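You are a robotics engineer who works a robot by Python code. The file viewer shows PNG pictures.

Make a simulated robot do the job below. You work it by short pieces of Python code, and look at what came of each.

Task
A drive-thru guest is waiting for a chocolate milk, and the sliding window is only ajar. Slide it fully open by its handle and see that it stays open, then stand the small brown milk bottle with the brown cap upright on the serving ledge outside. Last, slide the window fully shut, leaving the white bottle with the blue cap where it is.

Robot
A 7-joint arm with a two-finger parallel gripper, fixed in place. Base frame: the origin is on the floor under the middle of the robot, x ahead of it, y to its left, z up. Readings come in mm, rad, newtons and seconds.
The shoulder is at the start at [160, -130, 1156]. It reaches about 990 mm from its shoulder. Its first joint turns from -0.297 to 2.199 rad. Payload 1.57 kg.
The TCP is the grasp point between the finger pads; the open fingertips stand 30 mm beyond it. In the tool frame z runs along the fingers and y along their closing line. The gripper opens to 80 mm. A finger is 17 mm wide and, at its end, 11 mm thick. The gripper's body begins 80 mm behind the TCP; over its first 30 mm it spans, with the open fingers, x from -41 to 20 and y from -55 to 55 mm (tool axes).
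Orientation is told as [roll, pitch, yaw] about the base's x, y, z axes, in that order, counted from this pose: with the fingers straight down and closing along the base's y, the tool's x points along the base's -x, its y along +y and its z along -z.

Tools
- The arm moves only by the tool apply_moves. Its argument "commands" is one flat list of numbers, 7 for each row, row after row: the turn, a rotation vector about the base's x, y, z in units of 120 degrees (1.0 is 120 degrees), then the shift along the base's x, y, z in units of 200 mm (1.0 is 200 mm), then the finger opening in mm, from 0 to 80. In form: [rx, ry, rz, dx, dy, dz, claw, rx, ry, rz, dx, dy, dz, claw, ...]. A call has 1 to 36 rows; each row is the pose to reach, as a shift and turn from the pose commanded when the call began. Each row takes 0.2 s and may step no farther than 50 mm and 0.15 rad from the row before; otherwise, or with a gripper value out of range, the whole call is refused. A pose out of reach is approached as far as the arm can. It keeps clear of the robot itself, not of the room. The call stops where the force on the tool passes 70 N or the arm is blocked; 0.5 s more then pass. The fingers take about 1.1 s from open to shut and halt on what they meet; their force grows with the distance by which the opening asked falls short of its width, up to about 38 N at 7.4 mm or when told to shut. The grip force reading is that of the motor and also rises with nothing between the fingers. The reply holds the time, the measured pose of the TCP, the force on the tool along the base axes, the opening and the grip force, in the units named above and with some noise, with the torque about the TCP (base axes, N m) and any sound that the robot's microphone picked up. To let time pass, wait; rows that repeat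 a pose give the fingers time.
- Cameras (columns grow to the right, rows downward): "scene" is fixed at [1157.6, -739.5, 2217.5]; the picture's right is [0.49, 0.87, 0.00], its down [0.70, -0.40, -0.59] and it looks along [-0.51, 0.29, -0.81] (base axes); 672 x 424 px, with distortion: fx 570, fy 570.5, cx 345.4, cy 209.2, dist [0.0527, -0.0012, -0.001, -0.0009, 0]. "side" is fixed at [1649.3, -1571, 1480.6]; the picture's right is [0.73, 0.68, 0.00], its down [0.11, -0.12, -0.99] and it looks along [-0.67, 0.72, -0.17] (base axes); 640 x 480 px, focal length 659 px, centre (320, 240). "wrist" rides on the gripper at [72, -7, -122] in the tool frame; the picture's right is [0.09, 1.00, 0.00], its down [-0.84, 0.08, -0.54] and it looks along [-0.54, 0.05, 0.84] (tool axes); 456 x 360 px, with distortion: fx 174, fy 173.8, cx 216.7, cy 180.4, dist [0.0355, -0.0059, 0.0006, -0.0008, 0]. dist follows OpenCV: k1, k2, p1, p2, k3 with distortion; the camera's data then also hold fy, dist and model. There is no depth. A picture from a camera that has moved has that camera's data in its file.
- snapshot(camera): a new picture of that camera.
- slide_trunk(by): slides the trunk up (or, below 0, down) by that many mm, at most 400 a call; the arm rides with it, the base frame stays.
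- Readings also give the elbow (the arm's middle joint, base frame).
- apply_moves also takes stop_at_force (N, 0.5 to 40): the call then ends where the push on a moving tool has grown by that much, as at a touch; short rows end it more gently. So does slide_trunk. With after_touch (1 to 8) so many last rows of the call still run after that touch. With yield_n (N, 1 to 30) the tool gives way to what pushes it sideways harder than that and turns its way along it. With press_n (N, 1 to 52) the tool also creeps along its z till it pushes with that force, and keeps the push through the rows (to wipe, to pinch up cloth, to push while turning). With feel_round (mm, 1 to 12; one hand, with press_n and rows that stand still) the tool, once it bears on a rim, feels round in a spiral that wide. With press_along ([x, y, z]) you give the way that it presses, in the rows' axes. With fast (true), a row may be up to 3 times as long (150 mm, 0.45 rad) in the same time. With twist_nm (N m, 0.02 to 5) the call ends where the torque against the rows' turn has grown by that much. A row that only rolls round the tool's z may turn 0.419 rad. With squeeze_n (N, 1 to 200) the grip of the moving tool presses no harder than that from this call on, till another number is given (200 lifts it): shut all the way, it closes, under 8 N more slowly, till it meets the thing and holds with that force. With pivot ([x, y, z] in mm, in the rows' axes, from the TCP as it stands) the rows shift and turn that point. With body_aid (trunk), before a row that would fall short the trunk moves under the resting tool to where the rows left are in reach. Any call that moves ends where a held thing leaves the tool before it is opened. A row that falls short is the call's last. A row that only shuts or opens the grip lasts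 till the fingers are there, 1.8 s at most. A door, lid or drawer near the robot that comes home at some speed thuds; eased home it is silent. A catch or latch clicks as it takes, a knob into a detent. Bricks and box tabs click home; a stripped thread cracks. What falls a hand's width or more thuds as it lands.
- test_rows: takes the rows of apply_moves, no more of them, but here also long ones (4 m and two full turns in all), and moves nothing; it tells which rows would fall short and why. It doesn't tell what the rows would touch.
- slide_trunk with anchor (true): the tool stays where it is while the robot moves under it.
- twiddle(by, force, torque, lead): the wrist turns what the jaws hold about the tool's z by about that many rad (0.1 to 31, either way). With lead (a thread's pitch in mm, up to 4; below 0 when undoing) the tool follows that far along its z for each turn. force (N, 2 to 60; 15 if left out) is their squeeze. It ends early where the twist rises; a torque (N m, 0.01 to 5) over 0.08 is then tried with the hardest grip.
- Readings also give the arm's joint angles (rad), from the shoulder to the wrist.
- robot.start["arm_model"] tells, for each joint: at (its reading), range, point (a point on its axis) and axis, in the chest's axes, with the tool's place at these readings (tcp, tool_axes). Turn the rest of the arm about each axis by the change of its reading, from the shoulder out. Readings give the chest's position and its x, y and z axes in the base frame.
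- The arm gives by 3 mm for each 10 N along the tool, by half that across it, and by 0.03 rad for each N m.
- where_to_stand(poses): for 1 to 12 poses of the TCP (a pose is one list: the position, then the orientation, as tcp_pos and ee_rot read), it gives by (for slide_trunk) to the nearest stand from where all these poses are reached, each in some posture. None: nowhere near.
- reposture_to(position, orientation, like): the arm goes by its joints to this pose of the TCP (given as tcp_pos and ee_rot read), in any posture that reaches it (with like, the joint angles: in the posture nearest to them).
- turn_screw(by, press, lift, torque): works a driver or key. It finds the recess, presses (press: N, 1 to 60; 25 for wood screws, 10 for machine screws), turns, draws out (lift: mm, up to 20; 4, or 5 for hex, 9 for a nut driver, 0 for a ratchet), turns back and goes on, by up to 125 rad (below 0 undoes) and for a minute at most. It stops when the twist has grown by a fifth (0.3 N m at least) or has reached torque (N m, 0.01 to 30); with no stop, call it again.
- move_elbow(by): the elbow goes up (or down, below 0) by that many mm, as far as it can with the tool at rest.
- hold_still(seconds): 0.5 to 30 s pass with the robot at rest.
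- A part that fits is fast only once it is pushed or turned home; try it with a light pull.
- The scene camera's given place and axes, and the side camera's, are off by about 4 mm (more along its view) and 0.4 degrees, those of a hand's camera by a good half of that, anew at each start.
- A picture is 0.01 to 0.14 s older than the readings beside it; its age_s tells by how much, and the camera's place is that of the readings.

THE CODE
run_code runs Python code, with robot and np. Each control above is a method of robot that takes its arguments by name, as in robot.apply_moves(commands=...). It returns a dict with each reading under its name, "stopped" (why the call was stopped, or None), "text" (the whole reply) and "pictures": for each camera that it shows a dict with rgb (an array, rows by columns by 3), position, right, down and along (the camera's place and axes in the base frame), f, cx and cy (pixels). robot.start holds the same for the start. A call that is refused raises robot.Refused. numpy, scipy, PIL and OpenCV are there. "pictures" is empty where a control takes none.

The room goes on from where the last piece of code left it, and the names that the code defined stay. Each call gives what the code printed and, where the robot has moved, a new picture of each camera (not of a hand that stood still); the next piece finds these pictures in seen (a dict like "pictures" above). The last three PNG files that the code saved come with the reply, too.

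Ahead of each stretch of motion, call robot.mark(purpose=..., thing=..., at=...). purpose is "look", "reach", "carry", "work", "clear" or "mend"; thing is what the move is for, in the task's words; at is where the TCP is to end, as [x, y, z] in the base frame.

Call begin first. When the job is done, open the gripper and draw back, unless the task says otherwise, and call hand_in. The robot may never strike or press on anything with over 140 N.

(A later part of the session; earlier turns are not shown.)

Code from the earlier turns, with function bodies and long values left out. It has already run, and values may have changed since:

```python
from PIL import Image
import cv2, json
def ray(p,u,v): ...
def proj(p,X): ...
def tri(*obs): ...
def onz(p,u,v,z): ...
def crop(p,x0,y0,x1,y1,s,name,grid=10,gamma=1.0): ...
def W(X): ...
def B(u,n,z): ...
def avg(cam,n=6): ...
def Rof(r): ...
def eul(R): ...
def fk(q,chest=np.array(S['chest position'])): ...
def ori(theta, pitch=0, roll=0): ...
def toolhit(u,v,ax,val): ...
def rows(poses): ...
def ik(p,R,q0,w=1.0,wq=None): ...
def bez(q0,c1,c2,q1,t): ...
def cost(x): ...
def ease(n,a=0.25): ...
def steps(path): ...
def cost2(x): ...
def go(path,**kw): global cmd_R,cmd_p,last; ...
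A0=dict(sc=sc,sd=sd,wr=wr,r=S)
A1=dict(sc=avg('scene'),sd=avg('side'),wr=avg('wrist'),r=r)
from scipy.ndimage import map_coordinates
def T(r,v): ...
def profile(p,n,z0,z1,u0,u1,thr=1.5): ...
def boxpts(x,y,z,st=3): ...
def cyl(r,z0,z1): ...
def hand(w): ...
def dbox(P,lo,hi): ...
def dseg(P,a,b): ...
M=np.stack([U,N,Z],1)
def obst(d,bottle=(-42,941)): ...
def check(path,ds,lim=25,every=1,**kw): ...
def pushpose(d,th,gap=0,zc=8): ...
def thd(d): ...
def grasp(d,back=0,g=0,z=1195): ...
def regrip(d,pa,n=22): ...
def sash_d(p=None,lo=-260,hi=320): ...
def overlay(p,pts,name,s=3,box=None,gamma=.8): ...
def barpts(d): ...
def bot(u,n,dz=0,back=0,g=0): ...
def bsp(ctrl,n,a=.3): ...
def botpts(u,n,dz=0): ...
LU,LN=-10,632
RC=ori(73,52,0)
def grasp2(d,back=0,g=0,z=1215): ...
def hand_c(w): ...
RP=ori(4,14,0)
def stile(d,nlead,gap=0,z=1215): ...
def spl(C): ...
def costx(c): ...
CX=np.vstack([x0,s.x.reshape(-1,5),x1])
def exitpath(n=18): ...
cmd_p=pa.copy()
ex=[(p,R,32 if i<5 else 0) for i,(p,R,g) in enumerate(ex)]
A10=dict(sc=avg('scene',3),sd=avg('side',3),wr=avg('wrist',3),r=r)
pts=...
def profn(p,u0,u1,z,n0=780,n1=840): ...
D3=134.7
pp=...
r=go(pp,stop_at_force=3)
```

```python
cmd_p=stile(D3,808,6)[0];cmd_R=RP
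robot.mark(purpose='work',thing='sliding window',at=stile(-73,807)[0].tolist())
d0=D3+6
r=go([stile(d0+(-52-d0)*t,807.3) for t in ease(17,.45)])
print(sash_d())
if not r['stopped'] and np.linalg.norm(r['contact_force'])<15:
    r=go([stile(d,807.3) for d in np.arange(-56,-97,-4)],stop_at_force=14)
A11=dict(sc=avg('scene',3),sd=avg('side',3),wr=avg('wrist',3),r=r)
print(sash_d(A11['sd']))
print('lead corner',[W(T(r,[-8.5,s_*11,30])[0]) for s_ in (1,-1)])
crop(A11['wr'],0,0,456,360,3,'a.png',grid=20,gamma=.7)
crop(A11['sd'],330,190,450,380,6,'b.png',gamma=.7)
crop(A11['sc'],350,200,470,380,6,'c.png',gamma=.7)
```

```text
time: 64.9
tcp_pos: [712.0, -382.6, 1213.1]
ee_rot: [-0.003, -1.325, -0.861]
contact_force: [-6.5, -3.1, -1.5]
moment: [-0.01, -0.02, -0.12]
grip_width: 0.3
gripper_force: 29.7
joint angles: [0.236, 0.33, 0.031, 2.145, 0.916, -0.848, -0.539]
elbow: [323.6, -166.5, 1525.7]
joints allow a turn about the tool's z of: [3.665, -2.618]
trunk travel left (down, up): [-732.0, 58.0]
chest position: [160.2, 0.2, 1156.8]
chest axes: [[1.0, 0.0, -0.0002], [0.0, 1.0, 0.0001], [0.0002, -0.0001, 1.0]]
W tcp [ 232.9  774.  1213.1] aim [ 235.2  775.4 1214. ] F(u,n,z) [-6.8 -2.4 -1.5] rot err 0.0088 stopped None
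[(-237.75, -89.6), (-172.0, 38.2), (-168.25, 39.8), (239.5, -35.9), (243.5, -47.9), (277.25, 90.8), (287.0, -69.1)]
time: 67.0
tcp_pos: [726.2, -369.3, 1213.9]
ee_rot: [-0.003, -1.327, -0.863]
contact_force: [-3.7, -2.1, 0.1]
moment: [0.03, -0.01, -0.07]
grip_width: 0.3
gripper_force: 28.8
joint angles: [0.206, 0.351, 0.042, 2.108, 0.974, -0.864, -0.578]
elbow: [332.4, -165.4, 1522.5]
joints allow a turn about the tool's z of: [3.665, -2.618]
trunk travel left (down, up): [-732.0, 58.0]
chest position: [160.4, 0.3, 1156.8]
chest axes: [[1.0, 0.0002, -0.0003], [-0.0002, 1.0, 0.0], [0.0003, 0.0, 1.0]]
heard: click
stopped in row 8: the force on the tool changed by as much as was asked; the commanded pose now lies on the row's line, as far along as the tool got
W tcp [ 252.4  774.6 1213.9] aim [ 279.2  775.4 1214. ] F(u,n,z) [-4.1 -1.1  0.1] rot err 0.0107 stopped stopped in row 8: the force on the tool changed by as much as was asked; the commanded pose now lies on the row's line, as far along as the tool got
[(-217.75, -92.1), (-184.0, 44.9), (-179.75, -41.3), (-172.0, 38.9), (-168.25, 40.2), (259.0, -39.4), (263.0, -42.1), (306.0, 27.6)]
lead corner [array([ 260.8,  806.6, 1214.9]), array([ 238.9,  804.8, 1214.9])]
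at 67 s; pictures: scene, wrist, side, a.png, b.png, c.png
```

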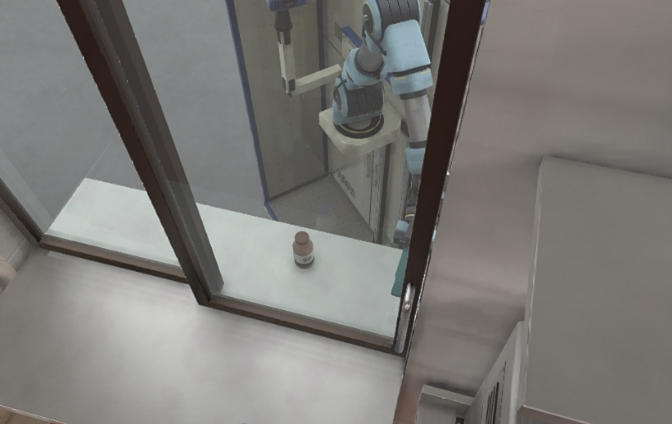

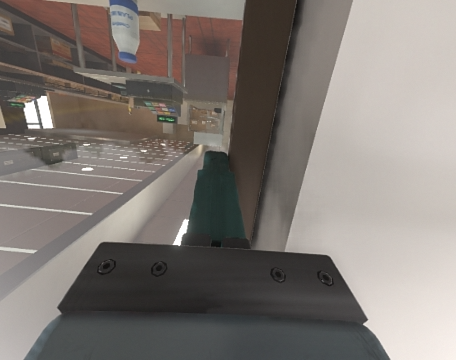

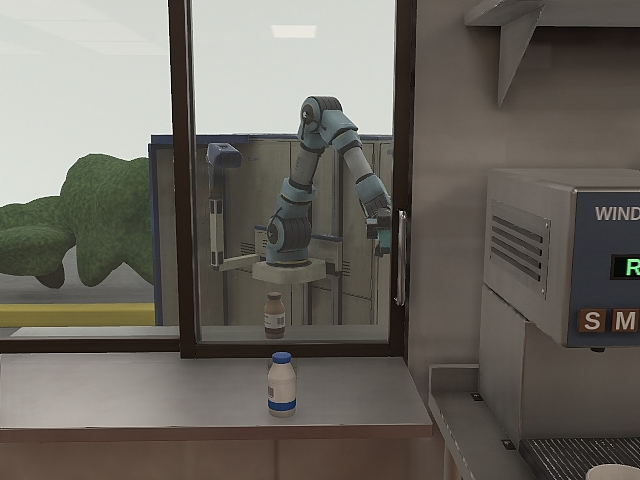

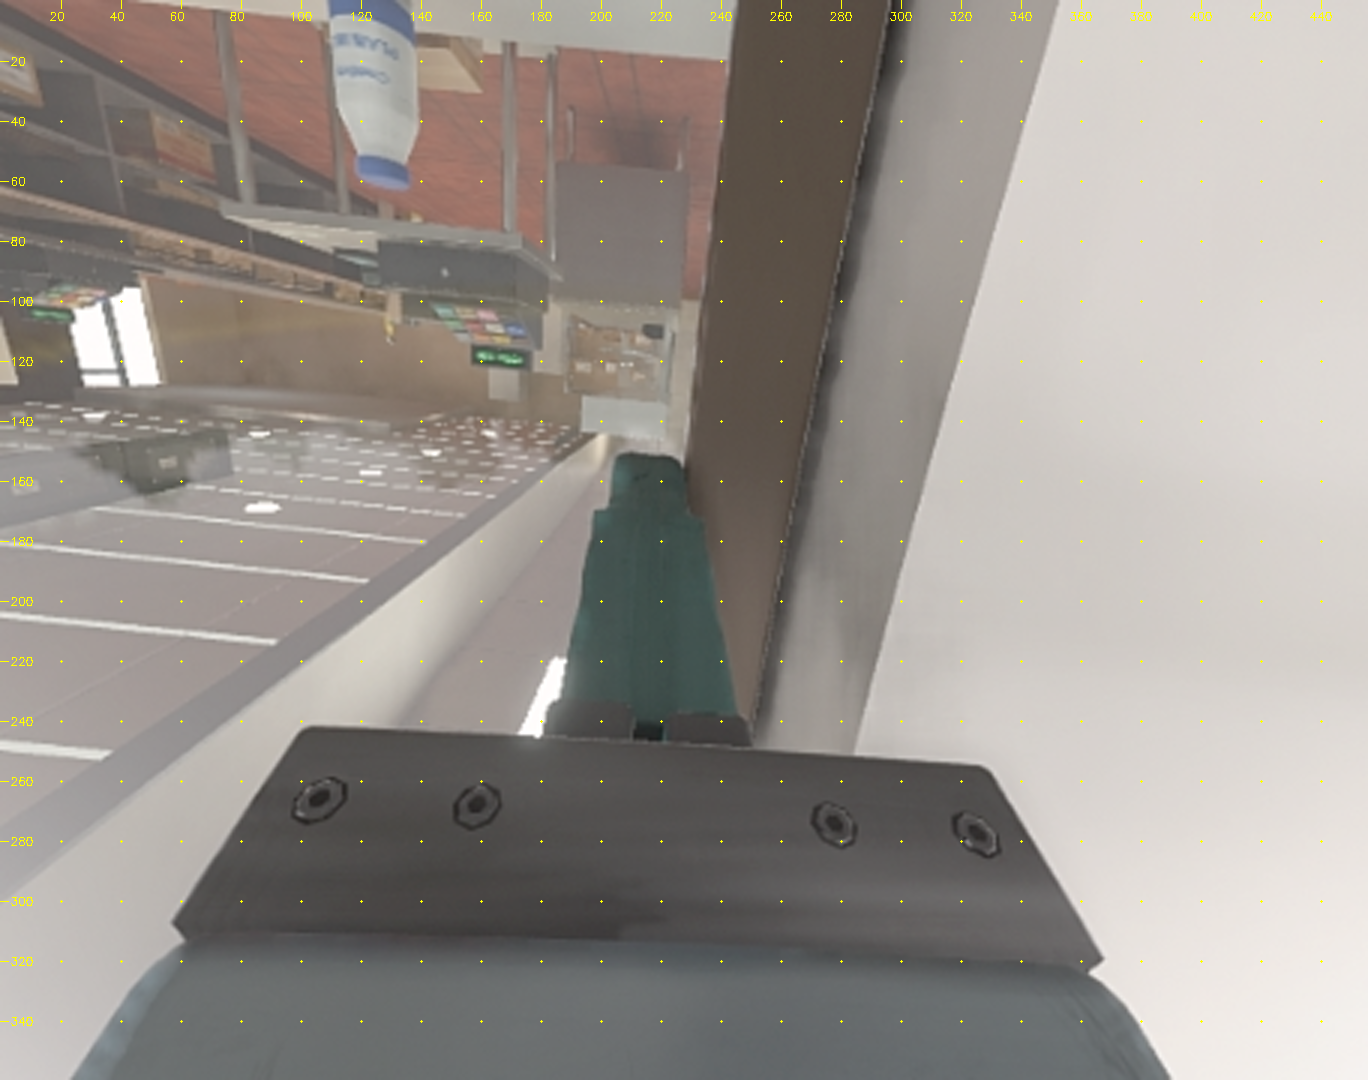

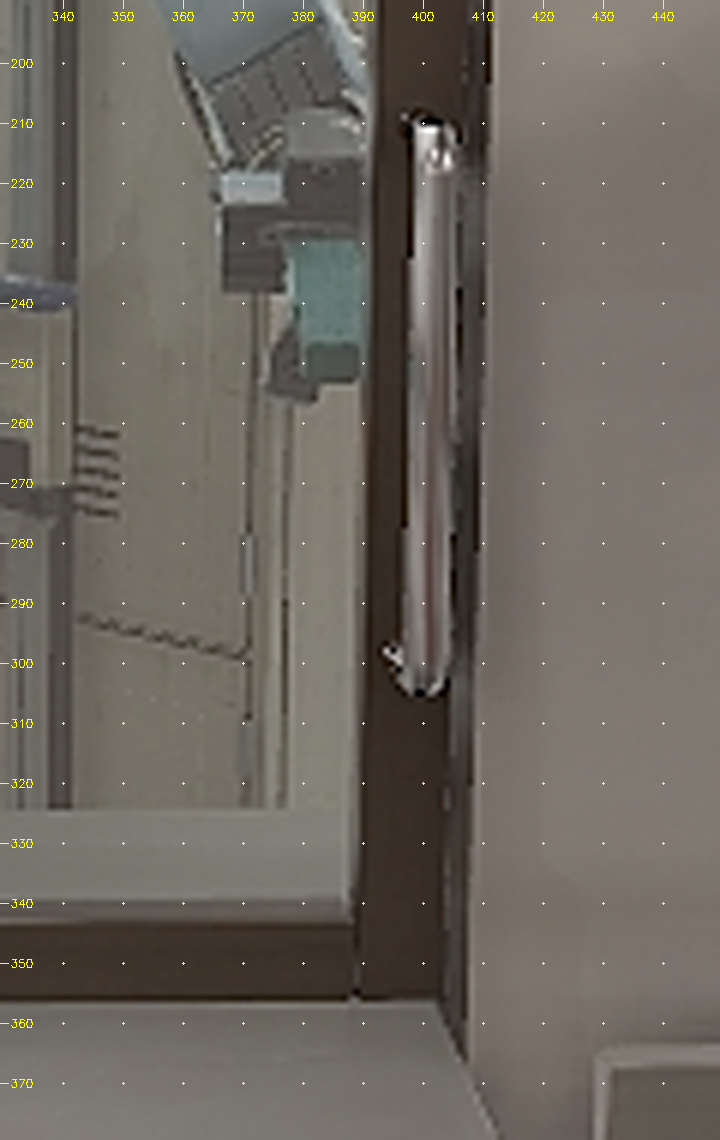

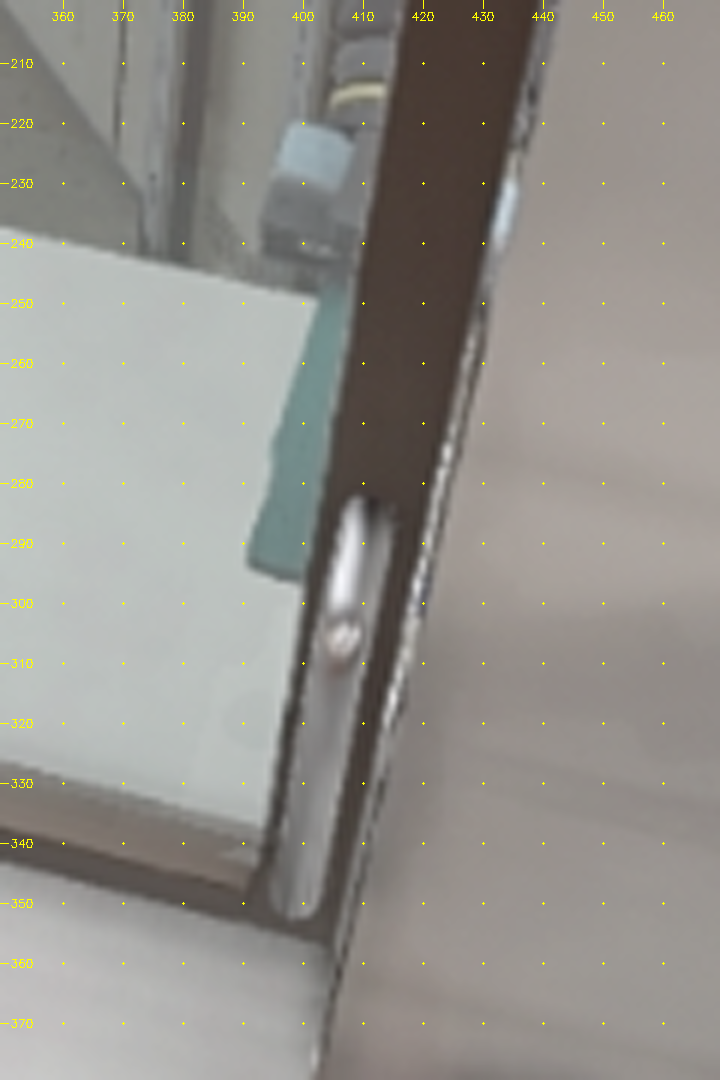

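```python
pa=cmd_p.copy();pb=B(205,660,1235)
out=[(bez(pa,pa+B(-10,-30,0),pb+B(15,40,-8),pb,t),cmd_R,0 if t<.5 else 80) for t in ease(10,.45)]
print(robot.test_rows(commands=rows(out))['text'])
robot.mark(purpose='clear',thing='sliding window',at=pb.tolist())
r=go(out)
A12=dict(sc=avg('scene',3),sd=avg('side',3),wr=avg('wrist',3),r=r)
print(sash_d(A12['sd']))
a=np.hstack([A0['sd']['rgb'][280:430,150:430],A12['sd']['rgb'][280:430,150:430]])
Image.fromarray(cv2.resize(a,None,fx=2.5,fy=2.5,interpolation=cv2.INTER_CUBIC)).save('a.png')
overlay(A12['sc'],botpts(LU,LN),'b.png',6,(240,190,440,370))
```

```text
every row is in reach
time: 69.5
tcp_pos: [612.8, -321.7, 1234.4]
ee_rot: [-0.005, -1.328, -0.851]
contact_force: [0.0, 0.2, 0.7]
moment: [0.05, 0.02, -0.03]
grip_width: 79.4
gripper_force: 0.1
joint angles: [0.162, 0.075, 0.08, 2.44, 1.012, -0.929, -0.543]
elbow: [230.0, -136.9, 1555.3]
joints allow a turn about the tool's z of: [3.491, -2.443]
trunk travel left (down, up): [-732.0, 58.0]
chest position: [160.4, 0.4, 1156.8]
chest axes: [[1.0, 0.0, -0.0004], [0.0, 1.0, -0.0001], [0.0004, 0.0001, 1.0]]
W tcp [ 205.8  660.8 1234.4] aim [ 205.  660. 1235.] F(u,n,z) [ 0.1 -0.1  0.7] rot err 0.0101 stopped None
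[(-217.75, -92.2), (-184.0, 44.9), (-179.75, -41.3), (-172.0, 38.9), (-168.25, 40.2), (259.0, -39.6), (263.0, -42.2), (306.0, 27.6)]
at 69 s; pictures: scene, wrist, side, a.png, b.png
```

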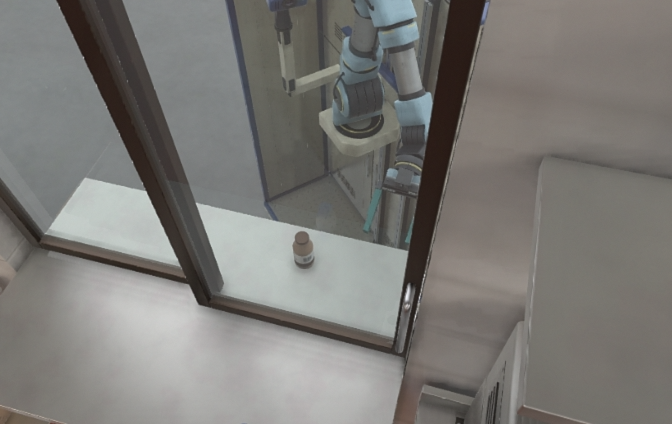

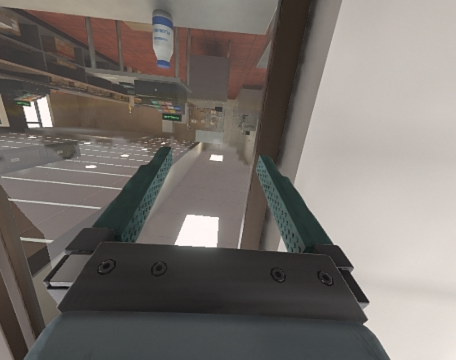

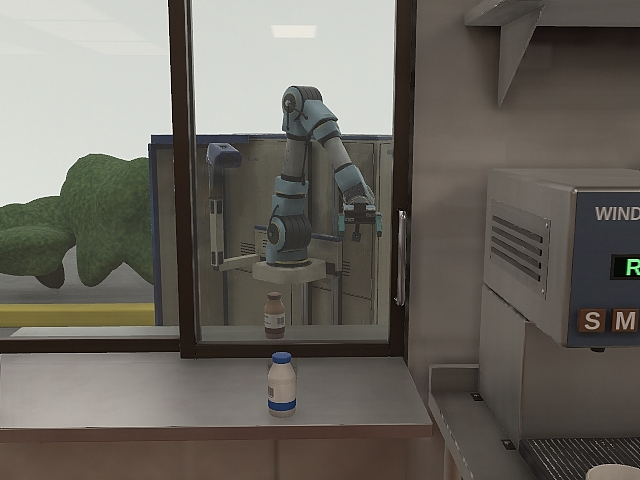

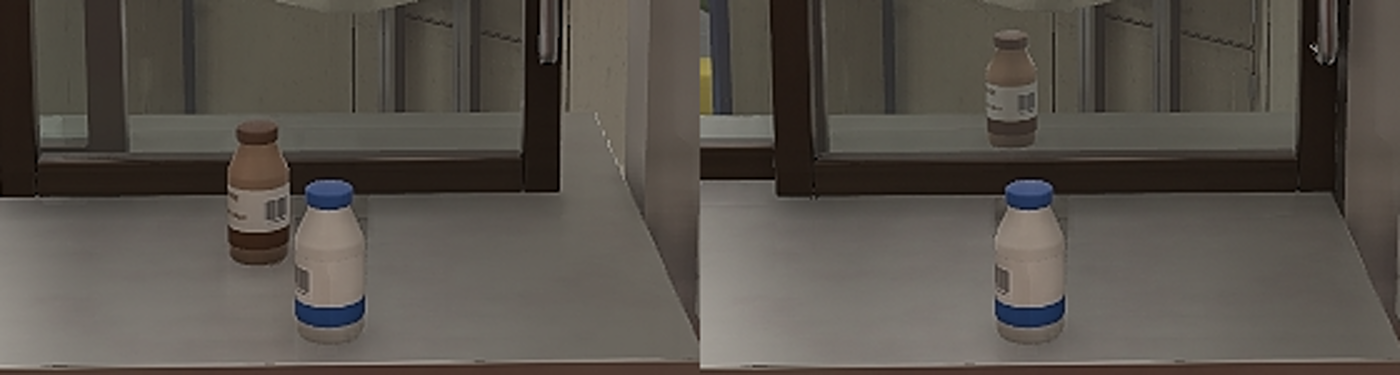

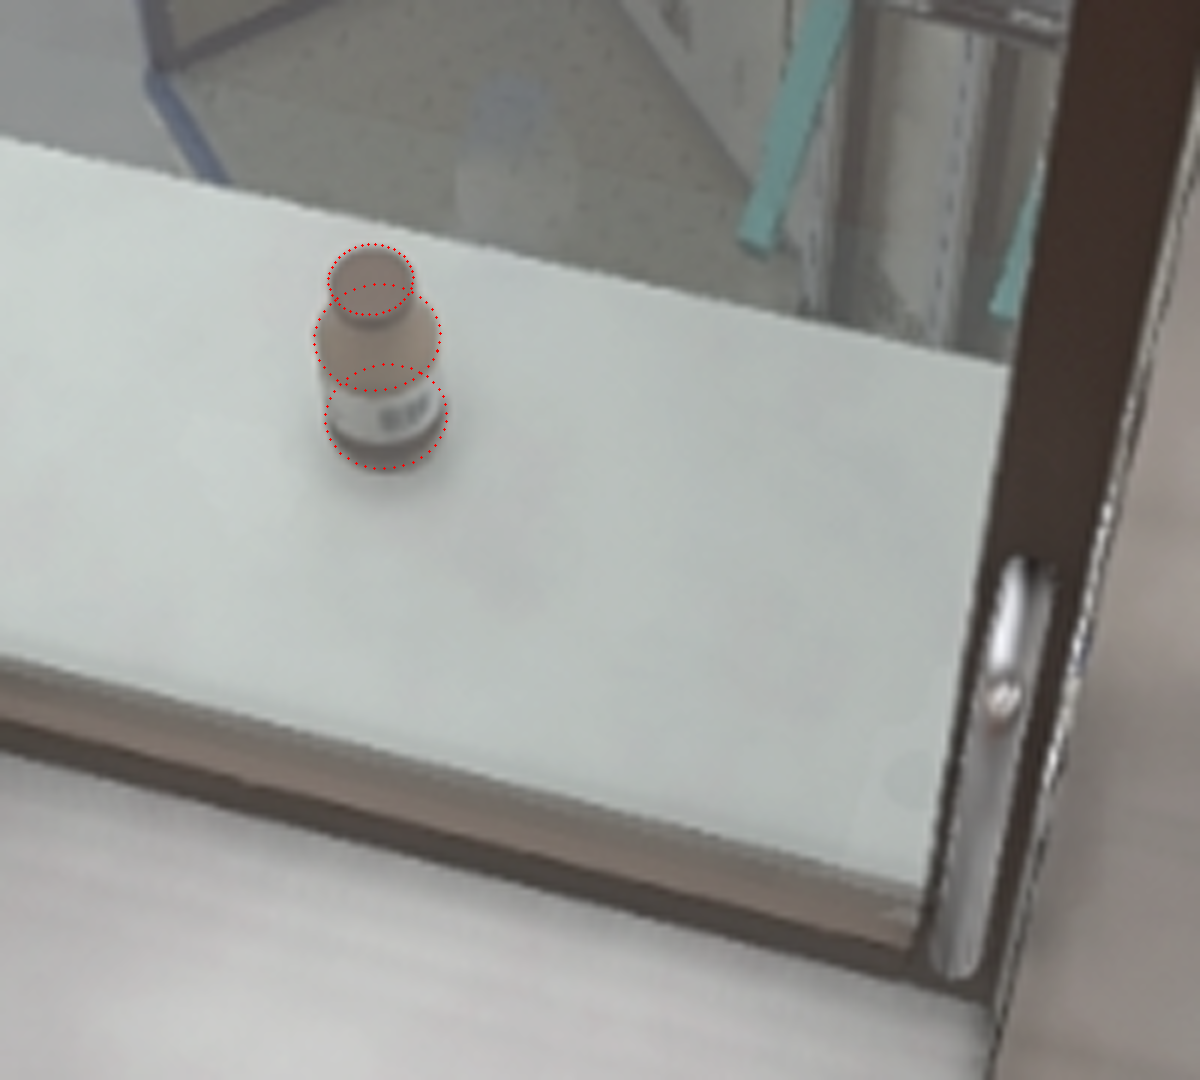

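Request:
hand_in()

```text
Handed in.
```

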